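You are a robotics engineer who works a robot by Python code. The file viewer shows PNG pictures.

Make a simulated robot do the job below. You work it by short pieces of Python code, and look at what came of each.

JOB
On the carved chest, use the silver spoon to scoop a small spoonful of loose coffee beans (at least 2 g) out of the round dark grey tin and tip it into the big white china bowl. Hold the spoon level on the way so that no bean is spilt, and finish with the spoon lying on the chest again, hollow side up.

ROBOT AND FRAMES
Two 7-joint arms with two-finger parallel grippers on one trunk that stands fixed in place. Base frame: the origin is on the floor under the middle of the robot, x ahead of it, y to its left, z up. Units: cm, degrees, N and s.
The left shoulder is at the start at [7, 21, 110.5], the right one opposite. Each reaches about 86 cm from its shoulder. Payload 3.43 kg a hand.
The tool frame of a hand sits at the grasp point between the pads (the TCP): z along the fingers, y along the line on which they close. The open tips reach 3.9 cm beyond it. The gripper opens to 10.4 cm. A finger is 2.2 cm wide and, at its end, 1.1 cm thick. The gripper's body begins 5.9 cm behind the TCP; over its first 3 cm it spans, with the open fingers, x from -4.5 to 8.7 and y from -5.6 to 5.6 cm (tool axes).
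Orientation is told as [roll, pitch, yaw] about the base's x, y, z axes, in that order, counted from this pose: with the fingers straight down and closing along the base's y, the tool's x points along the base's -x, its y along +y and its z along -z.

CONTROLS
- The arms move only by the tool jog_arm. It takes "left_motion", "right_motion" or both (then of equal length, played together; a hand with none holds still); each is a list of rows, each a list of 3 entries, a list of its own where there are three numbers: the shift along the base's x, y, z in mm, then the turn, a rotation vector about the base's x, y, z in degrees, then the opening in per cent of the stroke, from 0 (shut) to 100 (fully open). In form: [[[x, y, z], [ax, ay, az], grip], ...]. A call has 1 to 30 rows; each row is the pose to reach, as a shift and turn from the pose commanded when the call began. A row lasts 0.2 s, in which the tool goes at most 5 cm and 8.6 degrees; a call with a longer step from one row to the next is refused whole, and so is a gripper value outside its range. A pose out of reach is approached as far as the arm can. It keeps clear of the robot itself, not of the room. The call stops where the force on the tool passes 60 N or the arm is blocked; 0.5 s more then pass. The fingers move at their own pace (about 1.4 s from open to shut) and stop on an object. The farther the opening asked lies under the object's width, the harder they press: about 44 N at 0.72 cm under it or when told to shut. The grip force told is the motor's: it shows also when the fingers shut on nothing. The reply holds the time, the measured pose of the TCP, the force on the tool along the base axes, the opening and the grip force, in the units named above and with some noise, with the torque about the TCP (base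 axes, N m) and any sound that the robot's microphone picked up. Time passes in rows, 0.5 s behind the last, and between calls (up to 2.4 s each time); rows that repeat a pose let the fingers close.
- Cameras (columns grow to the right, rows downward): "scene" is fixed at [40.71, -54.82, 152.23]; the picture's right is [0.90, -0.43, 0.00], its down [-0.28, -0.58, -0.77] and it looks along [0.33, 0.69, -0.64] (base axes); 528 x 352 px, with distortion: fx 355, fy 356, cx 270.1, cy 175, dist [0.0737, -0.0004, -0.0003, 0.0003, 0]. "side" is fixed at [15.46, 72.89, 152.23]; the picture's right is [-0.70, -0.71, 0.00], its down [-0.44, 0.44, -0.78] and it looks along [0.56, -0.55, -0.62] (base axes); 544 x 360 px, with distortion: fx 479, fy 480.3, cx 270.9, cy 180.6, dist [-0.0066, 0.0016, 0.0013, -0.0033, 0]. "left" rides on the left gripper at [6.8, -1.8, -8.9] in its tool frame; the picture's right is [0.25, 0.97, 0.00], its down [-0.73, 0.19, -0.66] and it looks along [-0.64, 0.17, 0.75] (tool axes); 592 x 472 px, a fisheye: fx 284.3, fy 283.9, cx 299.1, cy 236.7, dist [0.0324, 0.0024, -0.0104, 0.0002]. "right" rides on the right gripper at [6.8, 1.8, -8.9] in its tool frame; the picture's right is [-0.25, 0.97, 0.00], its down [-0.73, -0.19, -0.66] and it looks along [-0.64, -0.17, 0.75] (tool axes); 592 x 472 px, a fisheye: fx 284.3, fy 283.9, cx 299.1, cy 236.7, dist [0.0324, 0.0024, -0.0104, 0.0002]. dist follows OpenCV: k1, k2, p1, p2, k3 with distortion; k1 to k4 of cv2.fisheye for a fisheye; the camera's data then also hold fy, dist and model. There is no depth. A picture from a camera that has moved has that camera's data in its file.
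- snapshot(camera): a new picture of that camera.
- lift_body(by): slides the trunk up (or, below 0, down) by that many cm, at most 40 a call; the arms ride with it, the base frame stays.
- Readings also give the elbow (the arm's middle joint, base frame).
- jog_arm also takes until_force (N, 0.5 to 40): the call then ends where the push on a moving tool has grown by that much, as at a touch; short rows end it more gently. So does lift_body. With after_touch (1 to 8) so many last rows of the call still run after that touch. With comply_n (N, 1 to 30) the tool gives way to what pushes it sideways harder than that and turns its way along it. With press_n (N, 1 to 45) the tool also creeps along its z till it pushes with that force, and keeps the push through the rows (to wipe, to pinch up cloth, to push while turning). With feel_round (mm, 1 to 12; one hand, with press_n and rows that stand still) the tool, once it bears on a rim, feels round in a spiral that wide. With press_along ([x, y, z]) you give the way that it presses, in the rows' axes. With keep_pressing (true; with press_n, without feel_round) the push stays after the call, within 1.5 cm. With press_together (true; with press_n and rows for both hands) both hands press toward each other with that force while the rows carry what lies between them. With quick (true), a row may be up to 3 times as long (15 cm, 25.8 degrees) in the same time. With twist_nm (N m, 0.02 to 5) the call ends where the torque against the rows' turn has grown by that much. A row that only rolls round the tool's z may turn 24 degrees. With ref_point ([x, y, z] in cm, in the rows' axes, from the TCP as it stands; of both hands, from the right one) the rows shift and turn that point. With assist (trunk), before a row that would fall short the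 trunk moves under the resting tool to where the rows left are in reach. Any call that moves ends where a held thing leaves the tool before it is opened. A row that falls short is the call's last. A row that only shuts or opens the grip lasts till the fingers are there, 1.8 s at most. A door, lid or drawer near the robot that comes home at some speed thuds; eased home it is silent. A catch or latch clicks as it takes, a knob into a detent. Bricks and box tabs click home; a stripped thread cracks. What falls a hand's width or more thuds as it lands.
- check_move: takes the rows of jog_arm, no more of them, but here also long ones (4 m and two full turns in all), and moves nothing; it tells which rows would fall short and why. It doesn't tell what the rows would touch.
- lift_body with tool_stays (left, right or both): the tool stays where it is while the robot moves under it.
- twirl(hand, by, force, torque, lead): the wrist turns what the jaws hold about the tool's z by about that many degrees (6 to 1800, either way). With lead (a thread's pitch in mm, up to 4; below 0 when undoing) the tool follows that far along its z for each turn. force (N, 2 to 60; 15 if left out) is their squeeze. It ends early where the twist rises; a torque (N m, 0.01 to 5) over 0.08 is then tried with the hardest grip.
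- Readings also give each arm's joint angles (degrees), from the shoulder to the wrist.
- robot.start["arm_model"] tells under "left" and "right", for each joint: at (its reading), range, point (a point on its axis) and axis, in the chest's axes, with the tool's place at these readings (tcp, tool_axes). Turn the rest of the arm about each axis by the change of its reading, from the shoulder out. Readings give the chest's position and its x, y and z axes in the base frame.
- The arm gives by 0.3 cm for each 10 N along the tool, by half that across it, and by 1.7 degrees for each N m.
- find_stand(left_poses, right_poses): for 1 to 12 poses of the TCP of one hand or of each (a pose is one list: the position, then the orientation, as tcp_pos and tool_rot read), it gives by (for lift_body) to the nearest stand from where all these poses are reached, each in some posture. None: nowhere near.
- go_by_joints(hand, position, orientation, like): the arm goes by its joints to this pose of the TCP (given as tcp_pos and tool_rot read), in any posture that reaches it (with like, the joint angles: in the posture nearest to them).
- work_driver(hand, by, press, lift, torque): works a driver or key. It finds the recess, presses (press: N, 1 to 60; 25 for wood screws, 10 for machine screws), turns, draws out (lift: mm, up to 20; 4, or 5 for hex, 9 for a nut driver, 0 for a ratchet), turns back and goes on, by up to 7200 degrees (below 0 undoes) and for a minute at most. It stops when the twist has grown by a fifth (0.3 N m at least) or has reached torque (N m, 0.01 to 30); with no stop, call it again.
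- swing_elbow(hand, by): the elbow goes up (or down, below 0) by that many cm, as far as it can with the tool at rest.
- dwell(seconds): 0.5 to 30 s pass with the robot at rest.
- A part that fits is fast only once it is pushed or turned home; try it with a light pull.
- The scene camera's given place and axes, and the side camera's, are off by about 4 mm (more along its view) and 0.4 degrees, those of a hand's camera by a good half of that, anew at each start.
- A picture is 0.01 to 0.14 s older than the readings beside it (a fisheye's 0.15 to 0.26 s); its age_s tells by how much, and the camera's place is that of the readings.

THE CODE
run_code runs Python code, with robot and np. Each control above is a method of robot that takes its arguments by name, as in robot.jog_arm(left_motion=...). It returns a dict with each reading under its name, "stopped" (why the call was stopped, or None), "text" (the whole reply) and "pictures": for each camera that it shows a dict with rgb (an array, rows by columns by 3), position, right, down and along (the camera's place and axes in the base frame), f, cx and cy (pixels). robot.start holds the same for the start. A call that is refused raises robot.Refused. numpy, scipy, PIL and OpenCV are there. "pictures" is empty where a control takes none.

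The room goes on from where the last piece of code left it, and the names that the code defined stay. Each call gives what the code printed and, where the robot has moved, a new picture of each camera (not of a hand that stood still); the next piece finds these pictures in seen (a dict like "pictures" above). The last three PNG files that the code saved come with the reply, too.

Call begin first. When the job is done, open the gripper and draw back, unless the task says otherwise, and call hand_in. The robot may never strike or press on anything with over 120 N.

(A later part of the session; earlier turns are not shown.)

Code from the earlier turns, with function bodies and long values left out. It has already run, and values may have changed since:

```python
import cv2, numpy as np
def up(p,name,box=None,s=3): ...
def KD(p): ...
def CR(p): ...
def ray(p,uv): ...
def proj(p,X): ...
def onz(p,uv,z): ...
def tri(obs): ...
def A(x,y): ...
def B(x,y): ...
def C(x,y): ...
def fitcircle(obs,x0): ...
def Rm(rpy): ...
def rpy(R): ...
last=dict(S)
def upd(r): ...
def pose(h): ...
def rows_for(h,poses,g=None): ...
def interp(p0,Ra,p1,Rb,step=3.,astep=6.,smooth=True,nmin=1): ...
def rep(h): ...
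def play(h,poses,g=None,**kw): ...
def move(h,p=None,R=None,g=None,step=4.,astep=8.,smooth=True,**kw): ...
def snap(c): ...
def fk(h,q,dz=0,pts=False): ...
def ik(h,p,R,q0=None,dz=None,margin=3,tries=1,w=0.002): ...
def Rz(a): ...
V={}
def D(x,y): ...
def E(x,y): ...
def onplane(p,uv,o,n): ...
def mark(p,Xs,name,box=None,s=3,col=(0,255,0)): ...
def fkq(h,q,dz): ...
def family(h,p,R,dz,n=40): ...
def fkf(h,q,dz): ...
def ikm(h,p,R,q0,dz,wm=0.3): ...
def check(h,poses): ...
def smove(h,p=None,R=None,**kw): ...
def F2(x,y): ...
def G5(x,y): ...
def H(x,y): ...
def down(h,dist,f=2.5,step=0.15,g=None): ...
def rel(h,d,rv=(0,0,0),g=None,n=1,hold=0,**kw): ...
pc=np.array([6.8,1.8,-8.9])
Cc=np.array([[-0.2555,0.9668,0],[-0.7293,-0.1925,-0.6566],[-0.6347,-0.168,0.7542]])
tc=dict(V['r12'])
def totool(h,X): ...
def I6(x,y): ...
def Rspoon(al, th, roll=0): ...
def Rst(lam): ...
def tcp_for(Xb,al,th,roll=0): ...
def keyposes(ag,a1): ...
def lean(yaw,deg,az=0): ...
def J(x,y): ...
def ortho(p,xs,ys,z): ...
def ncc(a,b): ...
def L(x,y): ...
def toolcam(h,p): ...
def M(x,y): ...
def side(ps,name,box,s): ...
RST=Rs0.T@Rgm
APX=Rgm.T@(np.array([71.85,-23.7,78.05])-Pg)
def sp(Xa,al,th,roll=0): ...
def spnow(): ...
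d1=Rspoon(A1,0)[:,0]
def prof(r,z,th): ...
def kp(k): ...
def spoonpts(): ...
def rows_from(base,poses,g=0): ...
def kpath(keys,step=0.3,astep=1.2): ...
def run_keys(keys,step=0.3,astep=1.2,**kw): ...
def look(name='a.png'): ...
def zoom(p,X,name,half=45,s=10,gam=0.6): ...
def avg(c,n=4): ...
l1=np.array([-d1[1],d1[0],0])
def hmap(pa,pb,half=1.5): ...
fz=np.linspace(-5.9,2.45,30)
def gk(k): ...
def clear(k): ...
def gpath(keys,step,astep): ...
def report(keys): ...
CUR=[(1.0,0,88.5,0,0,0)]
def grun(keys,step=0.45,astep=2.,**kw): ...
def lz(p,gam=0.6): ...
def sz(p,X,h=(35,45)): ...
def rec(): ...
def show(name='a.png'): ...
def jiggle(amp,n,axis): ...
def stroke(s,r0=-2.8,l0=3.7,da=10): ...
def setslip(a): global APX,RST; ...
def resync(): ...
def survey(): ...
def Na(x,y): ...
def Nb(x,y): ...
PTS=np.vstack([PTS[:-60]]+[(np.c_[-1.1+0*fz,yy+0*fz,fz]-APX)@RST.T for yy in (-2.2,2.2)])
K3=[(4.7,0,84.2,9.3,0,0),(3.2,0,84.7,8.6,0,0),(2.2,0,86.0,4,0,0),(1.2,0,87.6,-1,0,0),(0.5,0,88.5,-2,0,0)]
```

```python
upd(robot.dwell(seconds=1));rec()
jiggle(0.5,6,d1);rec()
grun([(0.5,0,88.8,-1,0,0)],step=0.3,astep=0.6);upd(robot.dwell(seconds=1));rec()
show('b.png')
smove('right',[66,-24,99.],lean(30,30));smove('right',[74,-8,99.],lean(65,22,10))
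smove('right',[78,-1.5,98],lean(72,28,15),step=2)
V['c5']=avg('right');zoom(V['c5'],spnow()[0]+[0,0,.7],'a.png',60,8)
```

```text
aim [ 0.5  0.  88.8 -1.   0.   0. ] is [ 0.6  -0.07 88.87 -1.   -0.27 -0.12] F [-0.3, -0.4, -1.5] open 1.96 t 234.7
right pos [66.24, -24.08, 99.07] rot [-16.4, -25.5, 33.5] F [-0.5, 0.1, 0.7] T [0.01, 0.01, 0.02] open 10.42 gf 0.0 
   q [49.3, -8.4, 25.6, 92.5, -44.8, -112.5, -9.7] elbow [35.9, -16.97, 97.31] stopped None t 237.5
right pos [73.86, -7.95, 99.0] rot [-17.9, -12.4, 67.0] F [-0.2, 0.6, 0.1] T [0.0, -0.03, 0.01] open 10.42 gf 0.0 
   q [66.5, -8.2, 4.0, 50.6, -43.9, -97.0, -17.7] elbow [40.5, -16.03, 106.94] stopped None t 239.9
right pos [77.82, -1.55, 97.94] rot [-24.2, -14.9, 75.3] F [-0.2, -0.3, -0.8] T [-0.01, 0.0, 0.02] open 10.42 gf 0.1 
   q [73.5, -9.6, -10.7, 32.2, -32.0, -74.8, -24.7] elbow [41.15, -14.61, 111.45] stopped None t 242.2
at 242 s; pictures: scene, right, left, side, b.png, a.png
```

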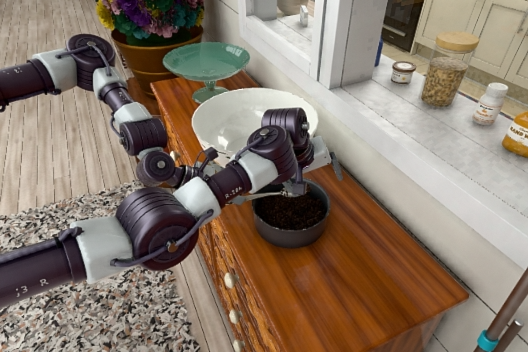

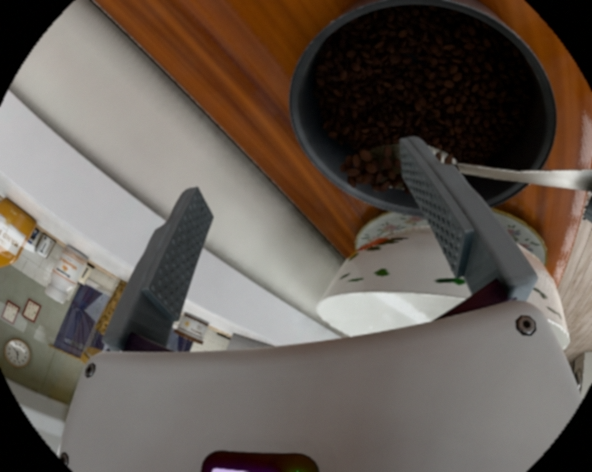

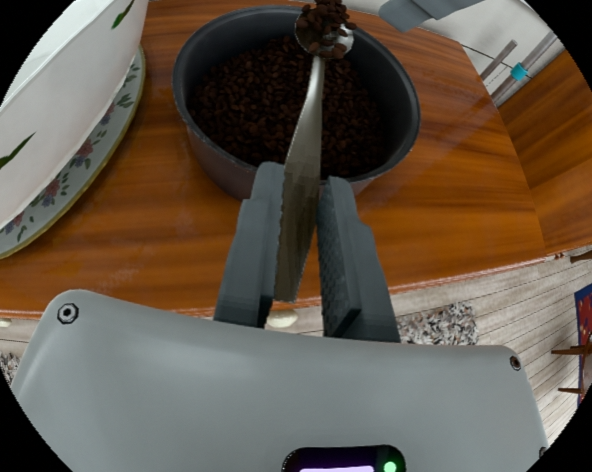

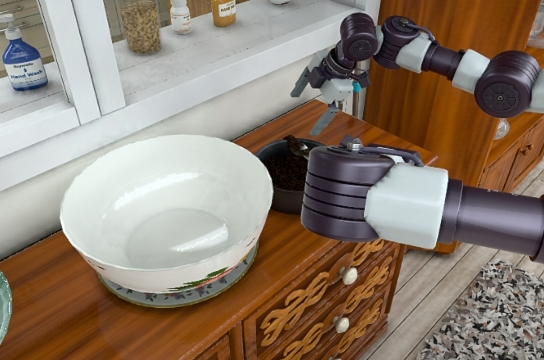

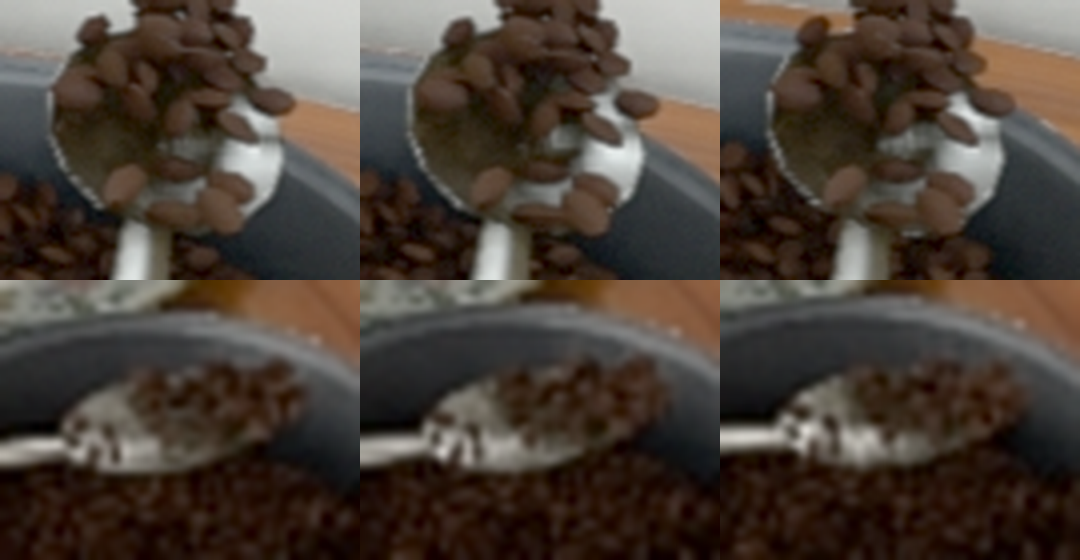

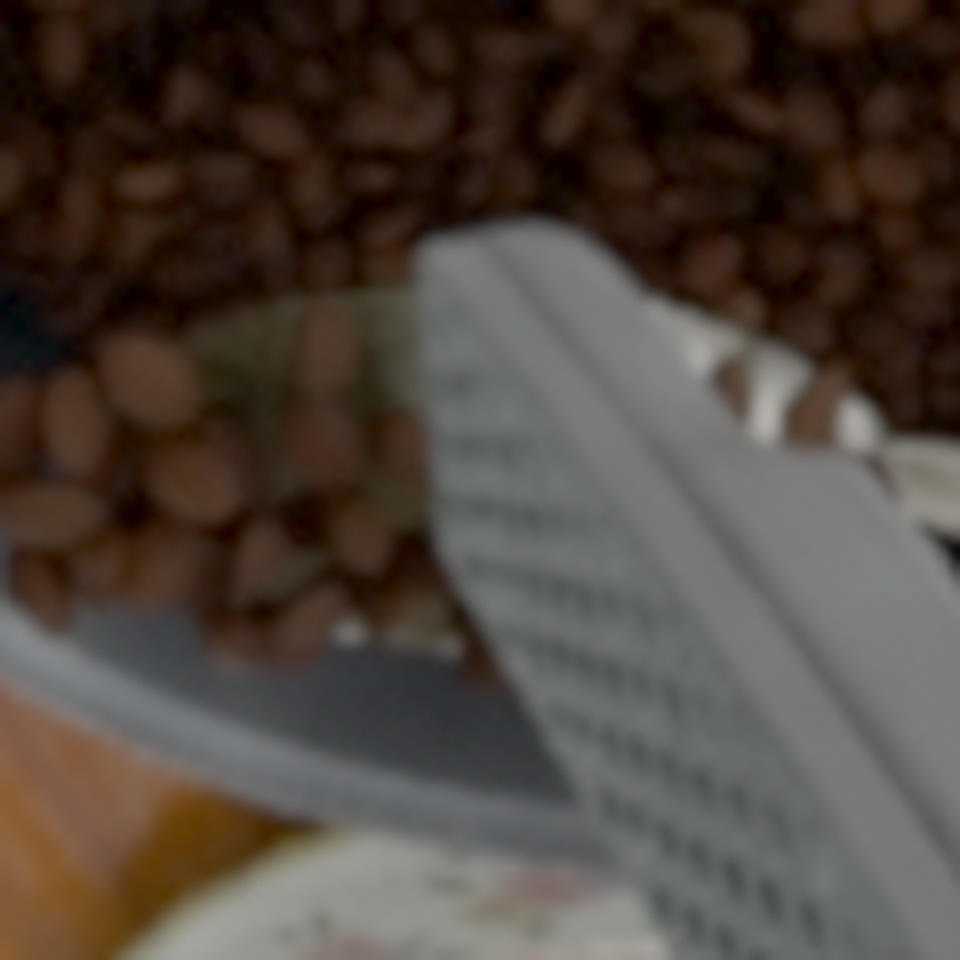

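```python
def campred(P,R):
    c=dict(tc);c.update(position=np.array(P)+R@pc,right=R@Cc[0],down=R@Cc[1],along=R@Cc[2]);return c
Xs=spnow()[0]+[0,0,1]
for P_,R_ in [([73,-1,98.5],lean(75,15,15)),([72,0,98.5],lean(70,12,20)),([72,1,99],lean(80,12,20)),([71,0,98.5],lean(60,10,10))]:
    c=campred(P_,R_);print(proj(c,Xs),np.linalg.norm(c['position']-Xs).round(1),c['position'],check('right',[(np.array(P_,float),R_)]))
```

```text
[320.12 194.94] 21.9 [ 67.44  -7.65 105.81] every row is in reach
[301.59 192.71] 21.9 [ 66.36  -6.36 106.01] every row is in reach
[286.38 178.57] 21.7 [ 67.41  -5.98 106.67] every row is in reach
[303.91 204.28] 22.4 [ 64.61  -5.24 106.27] every row is in reach
at 242 s; pictures: scene, side
```

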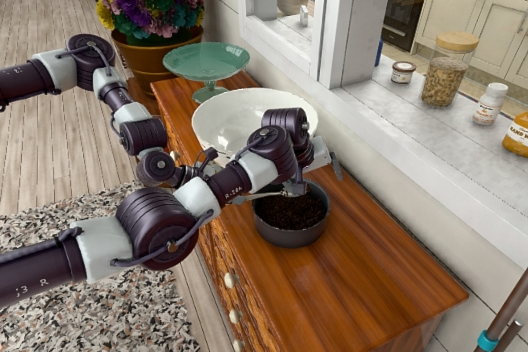

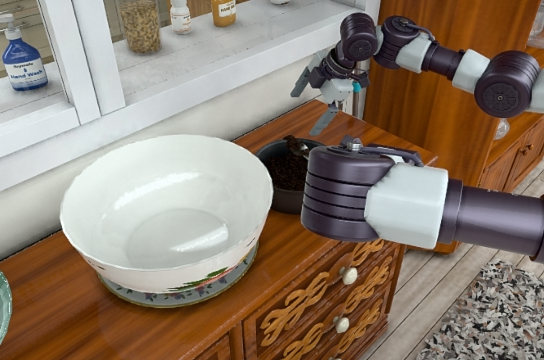

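```python
smove('right',[73.8,-2.8,98.5],lean(75,15,15),step=2)
V['c6']=avg('right',5);zoom(V['c6'],spnow()[0]+[0,0,.7]+0.6*d1,'a.png',60,9)
```

```text
right pos [74.0, -2.87, 98.51] rot [-13.0, -7.4, 75.7] F [-0.4, 0.5, -0.2] T [-0.01, 0.0, 0.02] open 10.42 gf 0.0 
   q [77.7, -10.8, -1.9, 26.5, -38.9, -89.0, -25.0] elbow [41.7, -14.29, 113.83] stopped None t 243.6
at 244 s; pictures: scene, right, side, a.png
```

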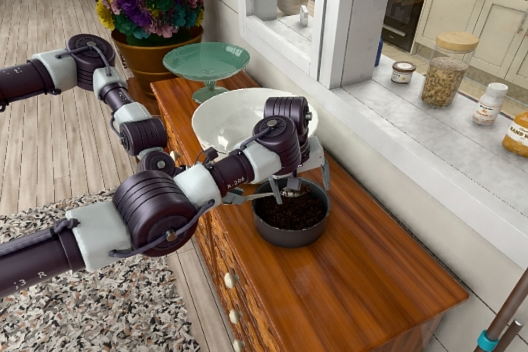

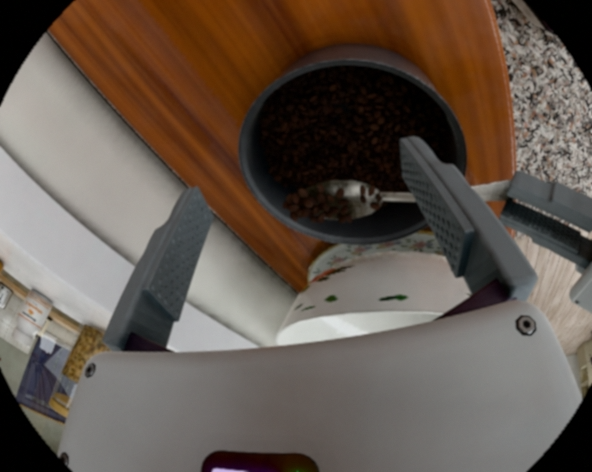

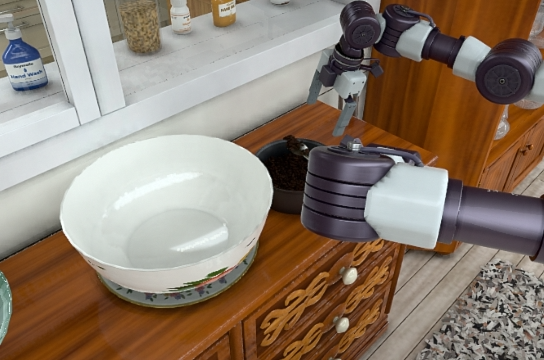

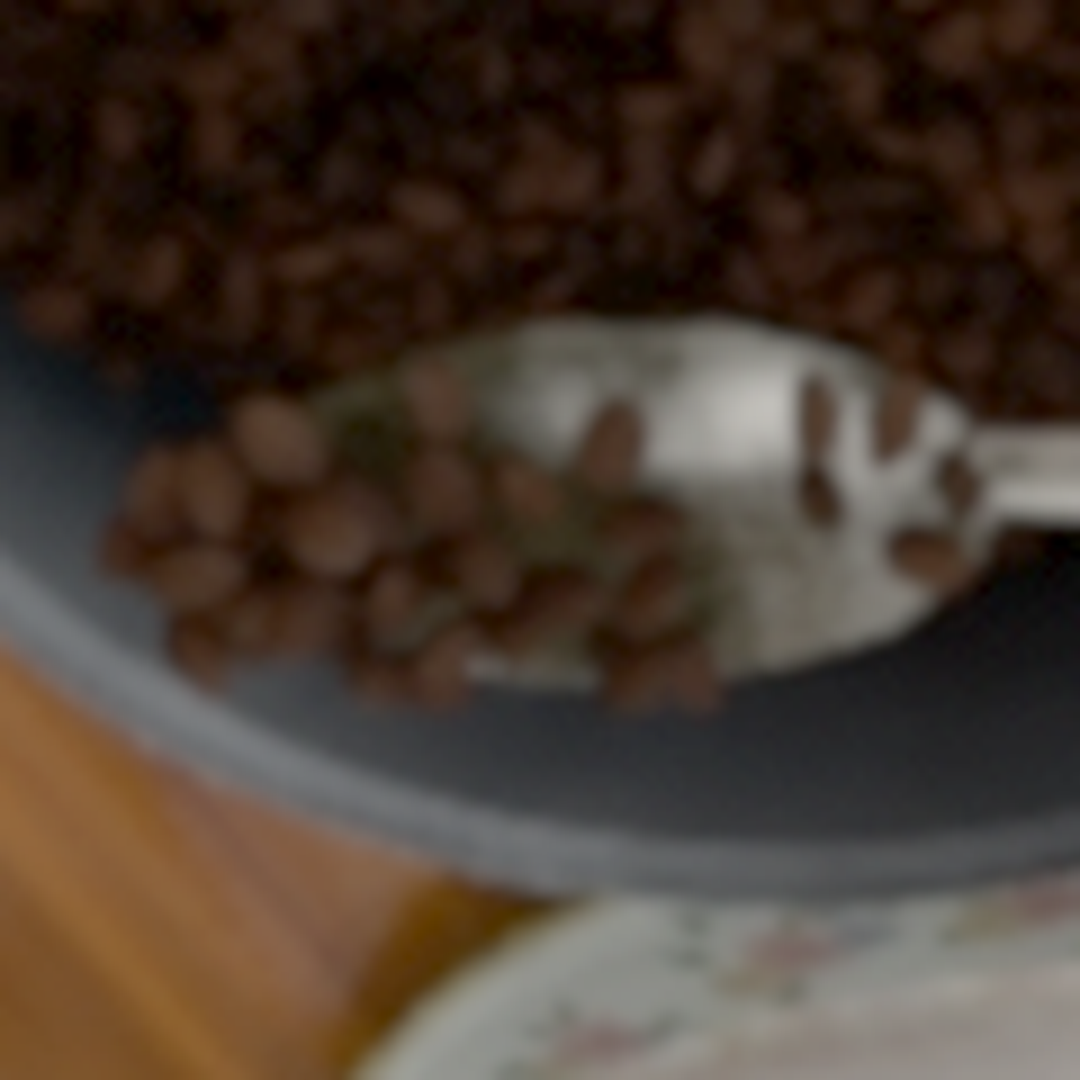

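```python
smove('right',[73,-10,99],lean(65,20,10));smove('right',[66,-24,99.],lean(30,30));smove('right',[58,-38,95],lean(10,42,-5))
grun([(-0.3,0,88.8,-2,0,0)],step=0.2,astep=0.5);rec()
jiggle(0.25,6,l1);rec()
jiggle(0.35,6,l1);rec()
jiggle(0.3,6,d1);rec()
show()
```

```text
right pos [73.08, -10.02, 99.03] rot [-16.6, -11.5, 66.9] F [-0.2, 0.5, 0.8] T [-0.01, -0.01, 0.02] open 10.42 gf 0.0 
   q [67.8, -7.2, 9.9, 48.6, -56.6, -100.1, -9.7] elbow [40.74, -16.89, 107.51] stopped None t 245.5
right pos [65.9, -23.92, 98.91] rot [-16.2, -25.3, 33.5] F [-0.5, -0.4, 0.2] T [-0.01, 0.03, -0.03] open 10.42 gf 0.1 
   q [50.2, -9.8, 28.6, 92.1, -50.1, -113.7, -7.1] elbow [35.86, -16.33, 97.51] stopped None t 248.0
right pos [58.03, -37.97, 95.29] rot [-13.0, -40.3, 15.0] F [0.0, 0.2, 0.2] T [0.01, 0.03, 0.03] open 10.42 gf 0.1 
   q [44.2, -11.7, 56.6, 111.7, -43.7, -104.2, -26.0] elbow [32.59, -15.86, 94.18] stopped None t 249.9
aim [-0.3  0.  88.8 -2.   0.   0. ] is [-0.34 -0.04 88.74 -1.9  -0.18 -0.38] F [0.3, 0.1, -1.2] open 1.96 t 251.2
at 257 s; pictures: scene, right, left, side, a.png
```

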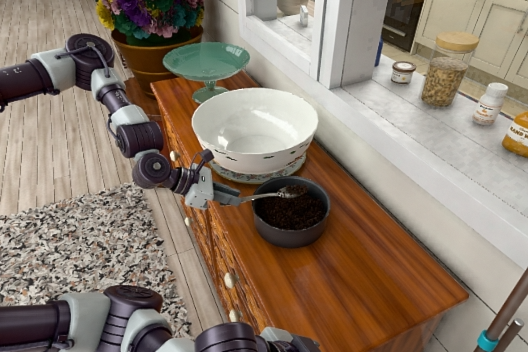

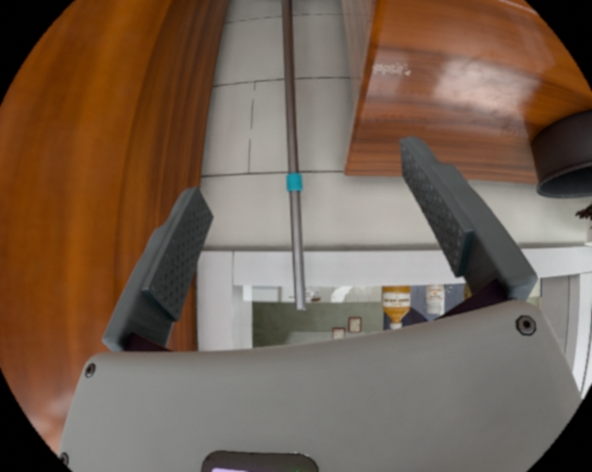

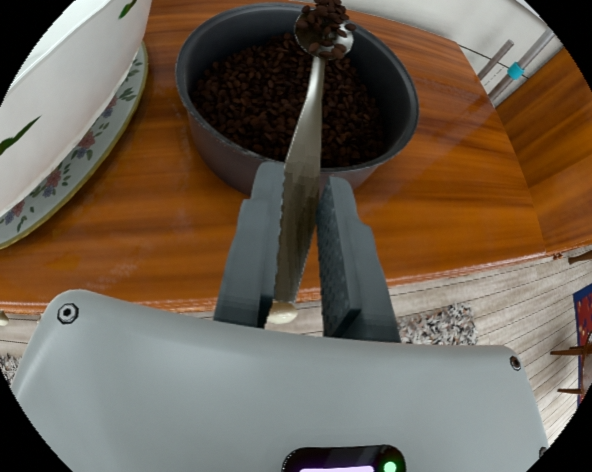

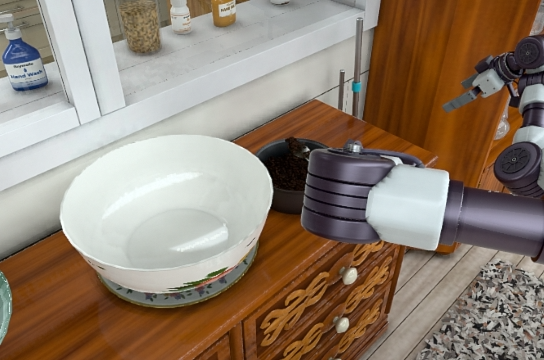

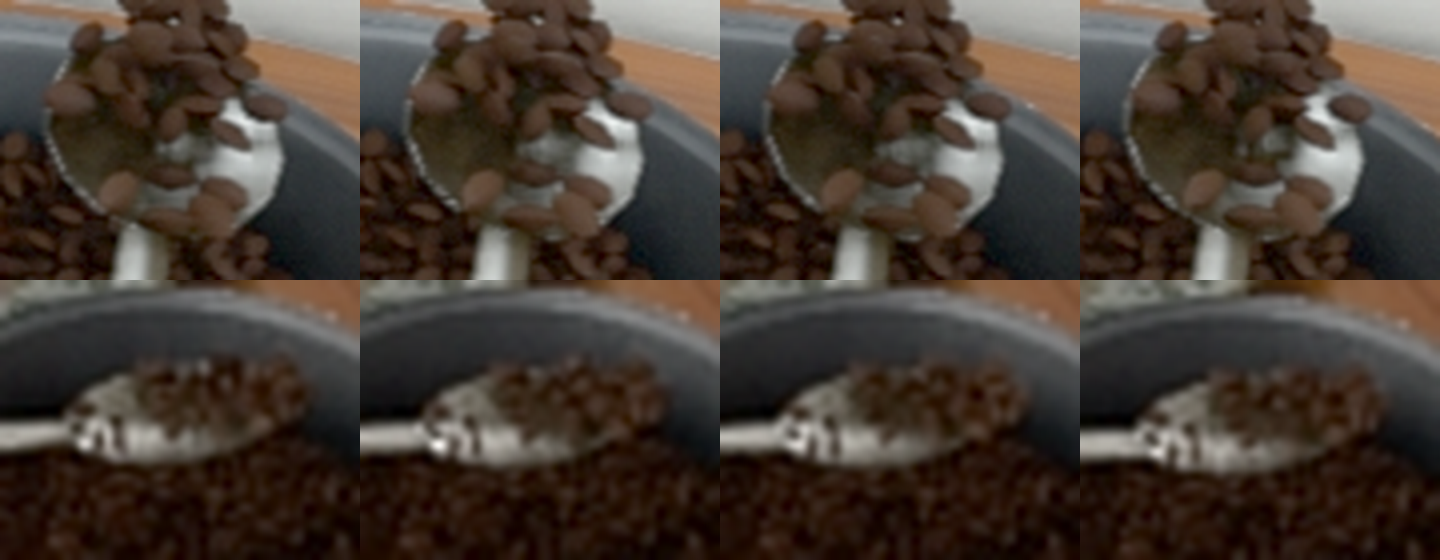

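```python
setslip(5.6);resync()
def qpath(a,b,n):
    t=np.arange(1,n+1)/n;s=10*t**3-15*t**4+6*t**5
    return [np.array(a,float)+(np.array(b,float)-np.array(a,float))*x for x in s]
def wp(k): return sp(k[:3],k[3],k[4],k[5])
X,e=spnow();W=[np.r_[X,e]]
def wrun(b,n,**kw):
    ks=qpath(W[0],b,n)
    for i in range(0,n,30):
        r=upd(robot.jog_arm(left_motion=rows_from(wp(W[0]),[wp(k) for k in ks[i:i+30]]),**kw));W[0]=ks[i:i+30][-1]
        if r['stopped']: print('STOP',r['stopped']);W[0]=np.r_[spnow()];break
    print('aim',W[0],'is',np.r_[spnow()],last['left_force'],last['left_joint angles'],last['clock']);return r
UPP=[76.3,6.5,97.3,-15,-1.5,0];OVER=[77,33,97.3,-8,-1.5,0]
DUMP=[[77,35,93.8,-5,12,0],[77,35.5,89.5,-5,25,0],[76,35.5,88,-5,38,0],[75,35.5,88.3,-5,50,0]]
print(check('left',[wp(np.array(k,float)) for k in [UPP,OVER]+DUMP]))
wrun(UPP,22);rec();show('b.png')
p=snap('left');V['l9']=p
t=np.linspace(0,2*np.pi,48,endpoint=False);BR=np.c_[79.53+19.98*np.cos(t),37.17+19.98*np.sin(t),93.8+0*t]
mark(p,BR,'a.png',None,2)
```

```text
now [-0.16 -0.11 88.55 -0.7  -0.19 -0.38]
every row is in reach
aim [ 76.3   6.5  97.3 -15.   -1.5   0. ] is [ 76.11   6.61  97.19 -14.99  -1.8    0.29] [-0.1, -0.7, -0.5] [100.2, 35.1, -112.7, 117.8, -37.6, -52.6, -41.0] 261.2
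at 261 s; pictures: scene, left, side, b.png, a.png
```

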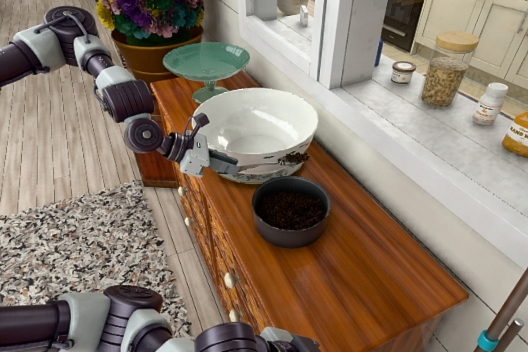

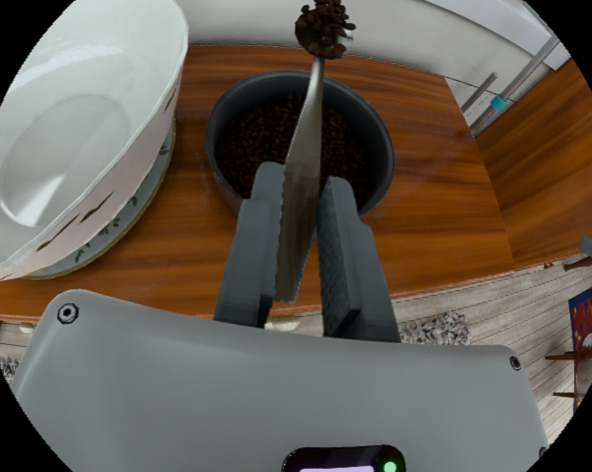

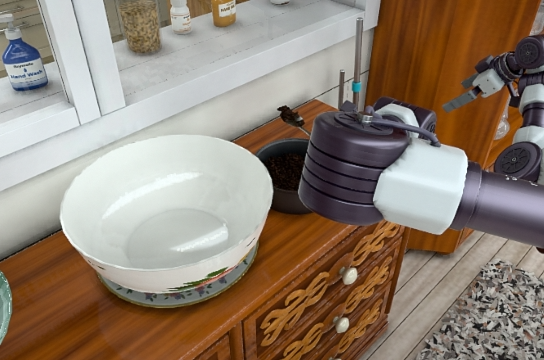

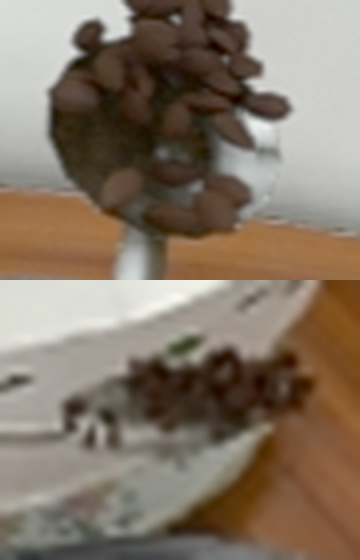

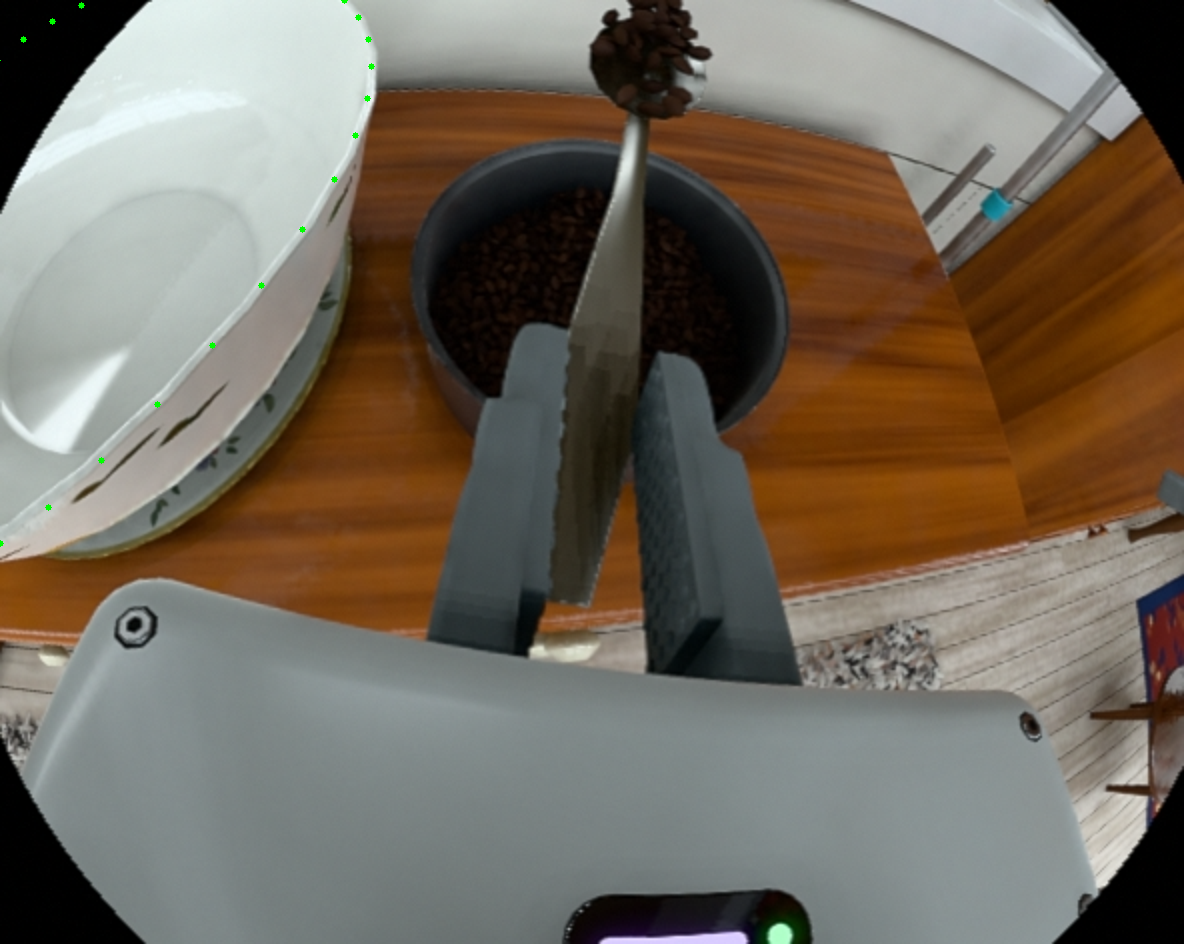

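```python
rec();wrun(OVER,30);rec();show('b.png')
```

```text
aim [77.  33.  97.3 -8.  -1.5  0. ] is [76.88 33.14 97.23 -7.65 -1.6   0.14] [-0.2, -0.5, -0.8] [99.3, 70.0, -114.4, 112.0, -18.6, -30.1, -74.4] 267.9
at 268 s; pictures: scene, left, side, b.png
```

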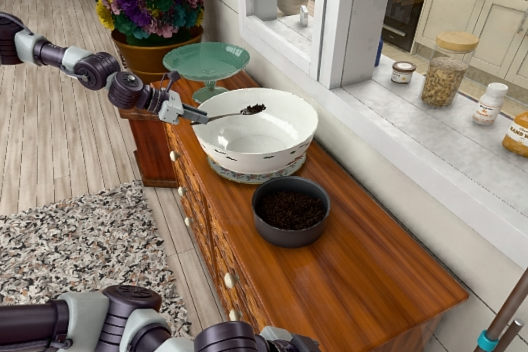

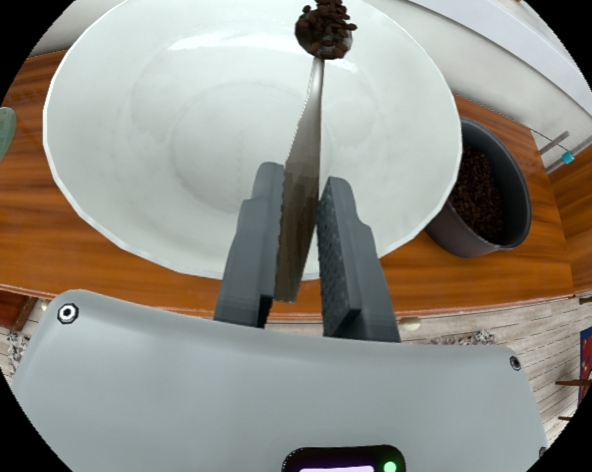

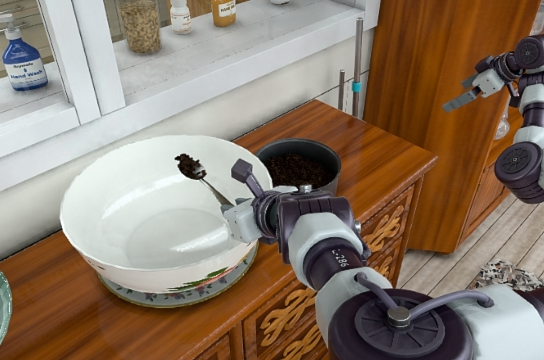

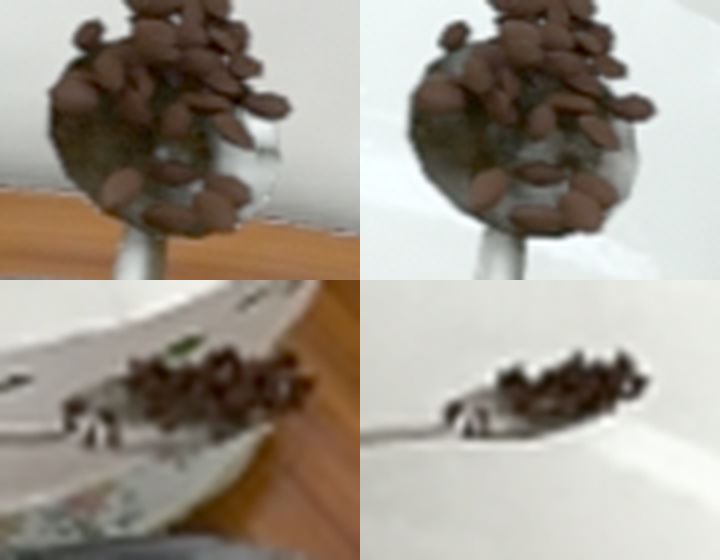

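```python
wrun(DUMP[0],10,until_force=5);wrun(DUMP[1],12,until_force=5);wrun(DUMP[2],12);wrun(DUMP[3],10)
upd(robot.dwell(seconds=2));print(last['text'][-300:])
```

```text
aim [77.  35.  93.8 -5.  12.   0. ] is [76.86 34.85 93.84 -4.93 11.6   0.15] [-0.6, 0.2, -0.5] [107.0, 63.1, -114.8, 105.0, -40.6, -21.6, -60.1] 270.1
aim [77.  35.5 89.5 -5.  25.   0. ] is [76.74 35.48 89.41 -4.8  24.8   0.22] [0.2, -1.1, -0.5] [108.1, 53.9, -114.9, 91.3, -52.2, -7.7, -58.4] 272.8
aim [76.  35.5 88.  -5.  38.   0. ] is [75.8  35.53 88.11 -4.85 37.7   0.42] [-0.2, -0.3, -1.1] [109.9, 42.6, -116.6, 73.4, -63.9, 8.2, -62.5] 275.6
aim [75.  35.5 88.3 -5.  50.   0. ] is [75.15 35.44 88.36 -5.12 49.4   0.26] [0.3, -0.4, -0.7] [109.0, 24.5, -127.7, 41.5, -74.4, 31.2, -77.3] 277.9
t_opening: 10.42
right_grip_force: 0.2
right_joint angles: [44.3, -11.9, 57.4, 111.5, -45.3, -103.9, -25.3]
right_elbow: [32.56, -16.2, 94.24]
trunk travel left (down, up): [-67.7, 26.3]
chest position: [0.63, 0.15, 119.0]
chest axes: [[1.0, 0.0, -0.0048], [0.0, 1.0, -0.0005], [0.0048, 0.0005, 1.0]]
at 280 s; pictures: scene, left, side
```

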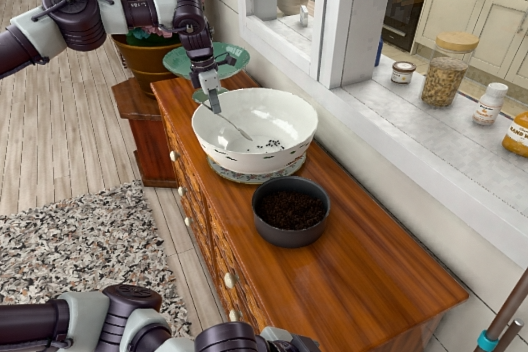

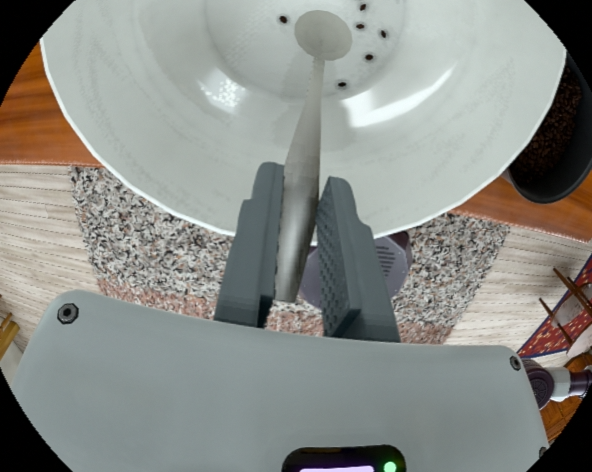

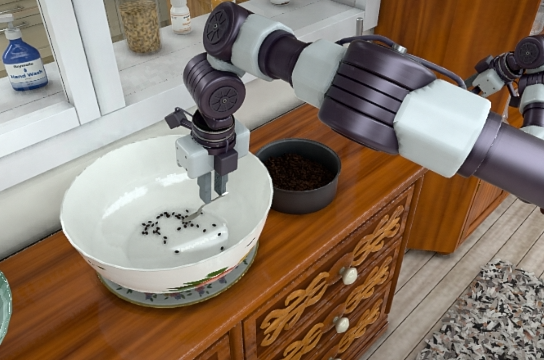

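```python
wrun([77,35,97,-5,20,0],12)
wrun([82,31,98,-5,8,0],10);b1=avg('left',2)
wrun([82,43,98,0,8,0],12);b2=avg('left',2)
up(b1,'a.png',(130,40,390,280),5);up(b2,'b.png',(220,40,480,280),5)
up(avg('side',3),'c.png',(110,180,260,280),8)
```

```text
aim [77. 35. 97. -5. 20.  0.] is [76.85 34.91 97.01 -4.99 19.8   0.03] [0.1, -0.5, -1.1] [115.8, 56.7, -113.2, 96.8, -56.1, -8.2, -55.8] 282.6
aim [82. 31. 98. -5.  8.  0.] is [81.85 31.17 97.92 -4.64  8.1   0.2 ] [-0.6, 0.6, -0.4] [107.4, 54.7, -112.0, 99.3, -41.4, -22.4, -56.4] 284.9
aim [82. 43. 98.  0.  8.  0.] is [81.96 43.06 97.88  0.2   7.8   0.  ] [-0.5, -0.3, -0.6] [109.0, 62.6, -114.3, 91.0, -38.2, -15.1, -65.3] 287.8
at 288 s; pictures: scene, left, side, a.png, b.png, c.png
```

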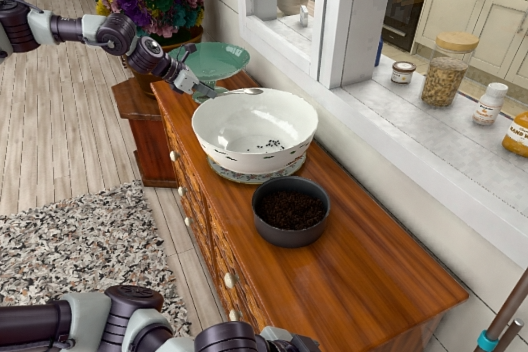

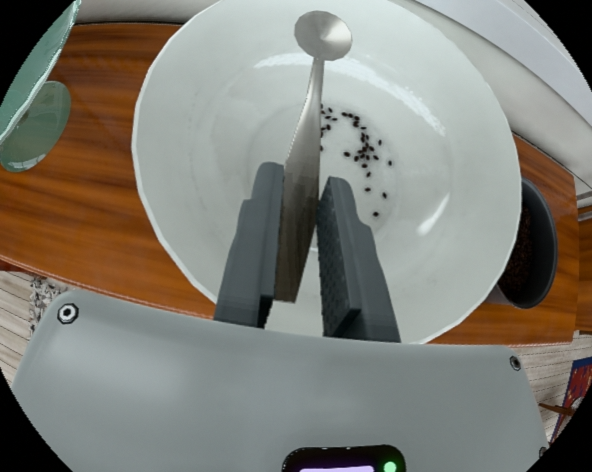

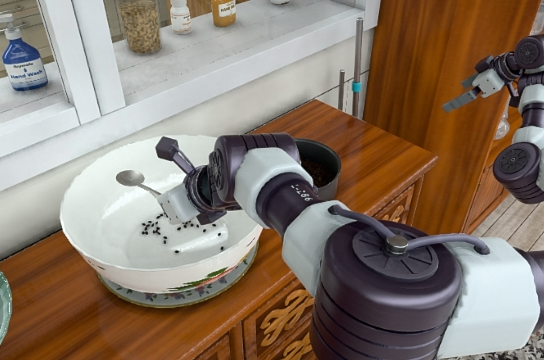

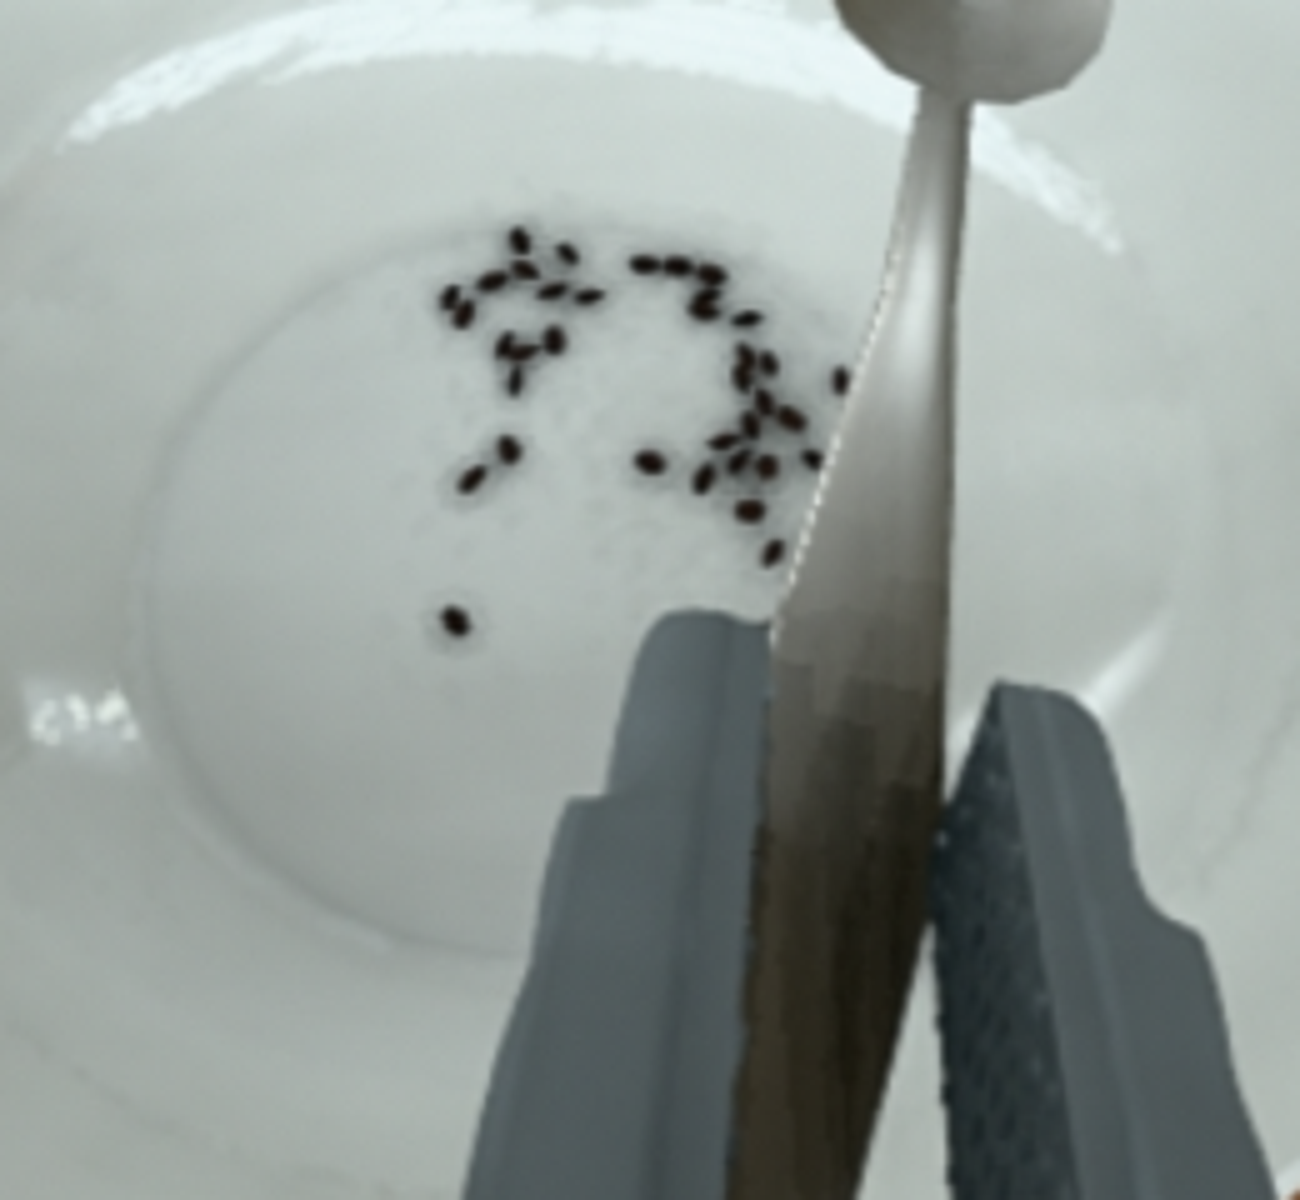

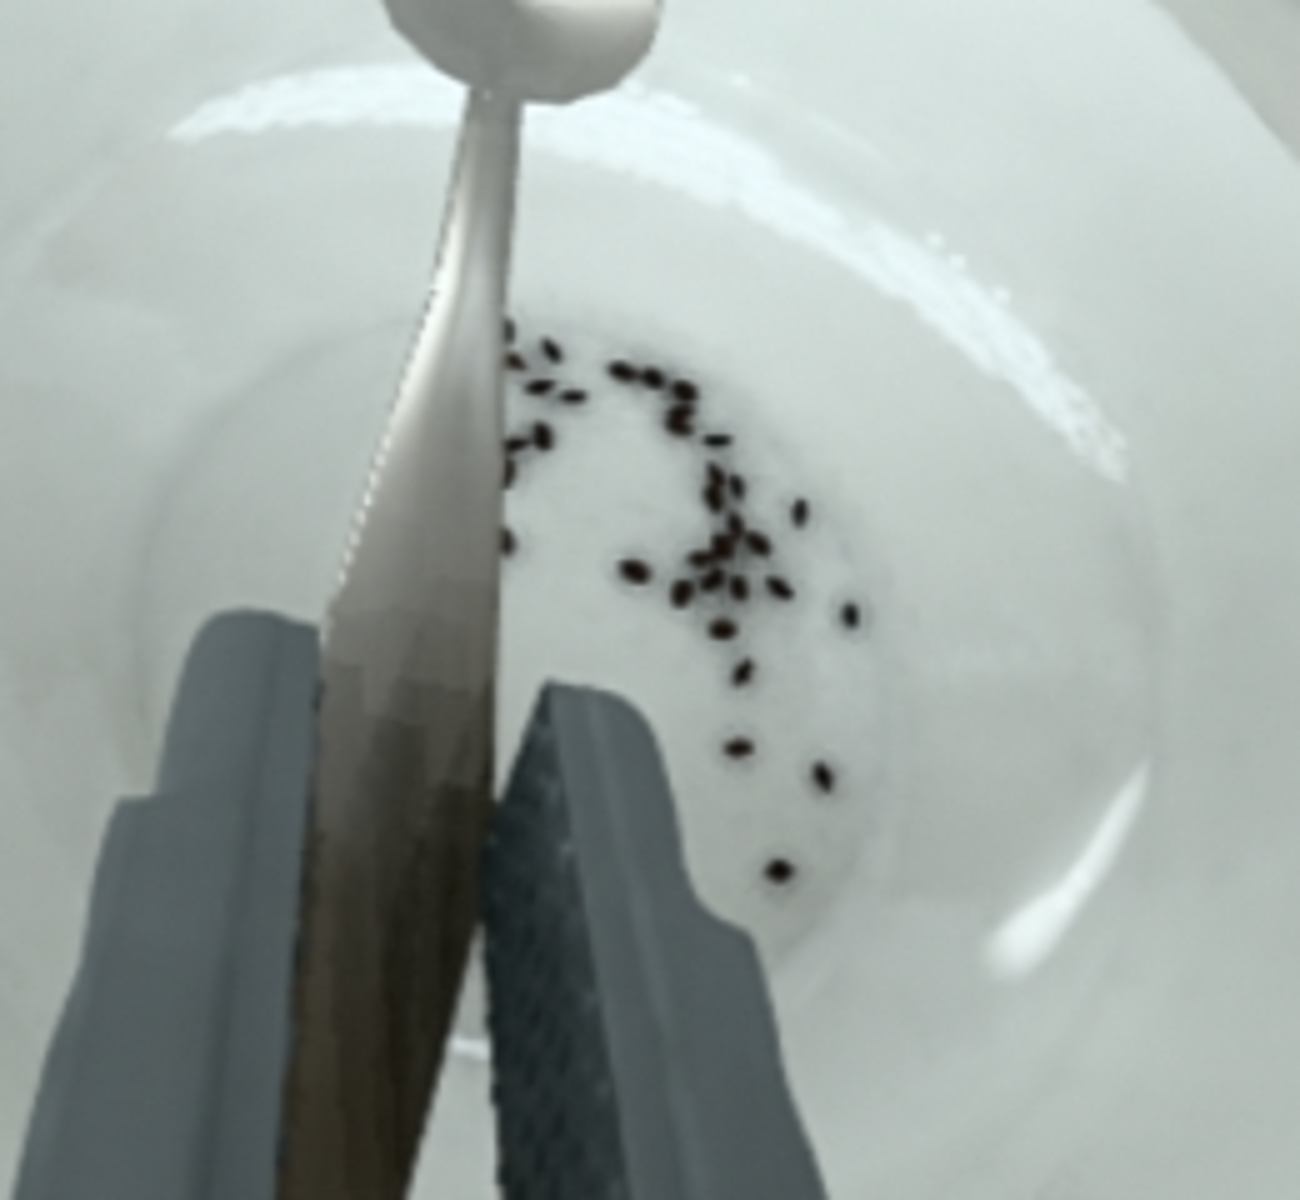

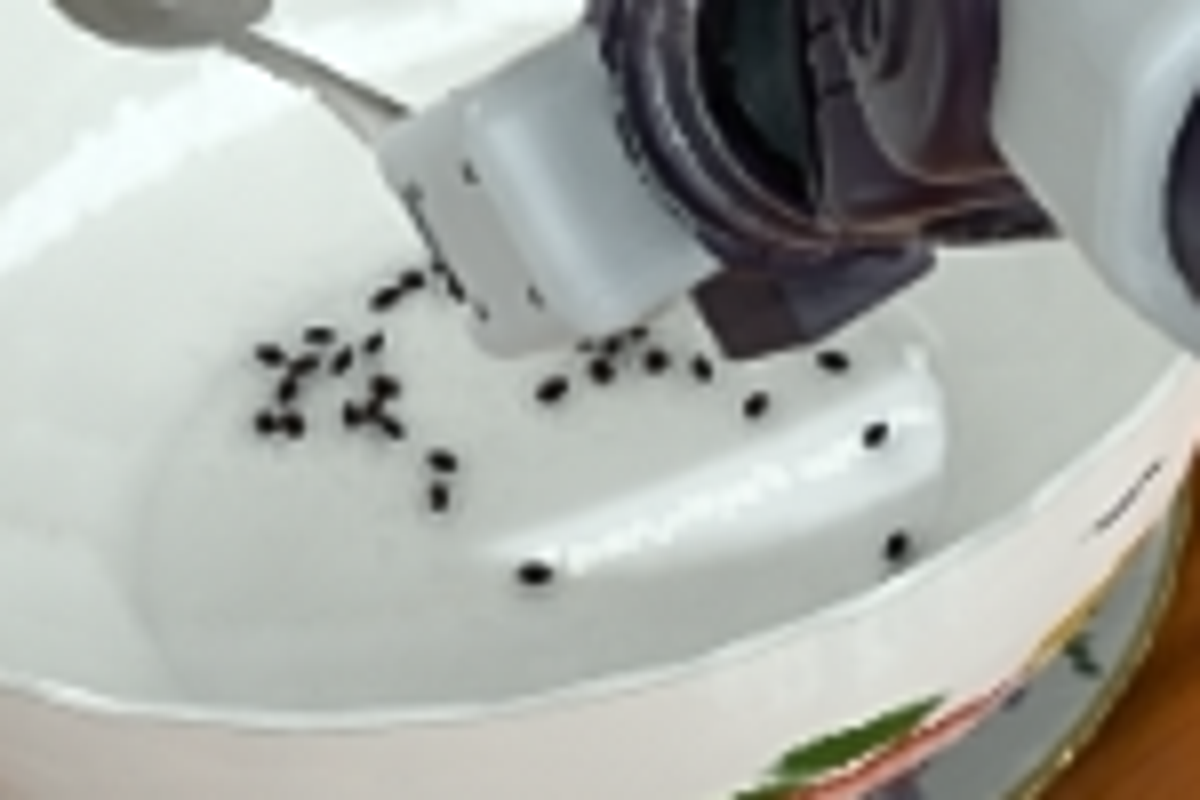

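```python
way=[[77,20,99,-15,3,0],[76,-5,96,-35,3,0],[72.2,-23.5,90,-50,2,0],[72.2,-23.5,79.6,-50,1,0]]
print(check('left',[wp(np.array(k,float)) for k in way]))
wrun(way[0],12);wrun(way[1],14);wrun(way[2],14);wrun(way[3],14,until_force=4)
_=look()
```

```text
every row is in reach
aim [ 77.  20.  99. -15.   3.   0.] is [ 76.89  20.    98.9  -15.13   2.9    0.11] [1.1, 0.2, -0.7] [107.0, 55.7, -113.1, 115.4, -34.4, -31.1, -57.7] 290.5
aim [ 76.  -5.  96. -35.   3.   0.] is [ 75.86  -5.05  96.1  -34.79   2.8    0.34] [0.1, 0.0, -1.3] [98.5, 32.0, -109.8, 106.4, -27.1, -29.6, -63.1] 294.3
aim [ 72.2 -23.5  90.  -50.    2.    0. ] is [ 72.14 -23.47  89.87 -49.82   1.9    0.05] [0.4, 0.2, -1.9] [88.8, 12.6, -110.5, 89.6, -16.7, -23.3, -74.9] 297.5
aim [ 72.2 -23.5  79.6 -50.    1.    0. ] is [ 72.08 -23.45  79.66 -49.68   1.1    0.27] [-0.9, 0.2, -1.2] [77.0, 9.7, -116.9, 78.9, -2.3, -21.8, -85.0] 302.6
at 303 s; pictures: scene, left, side, a.png
```

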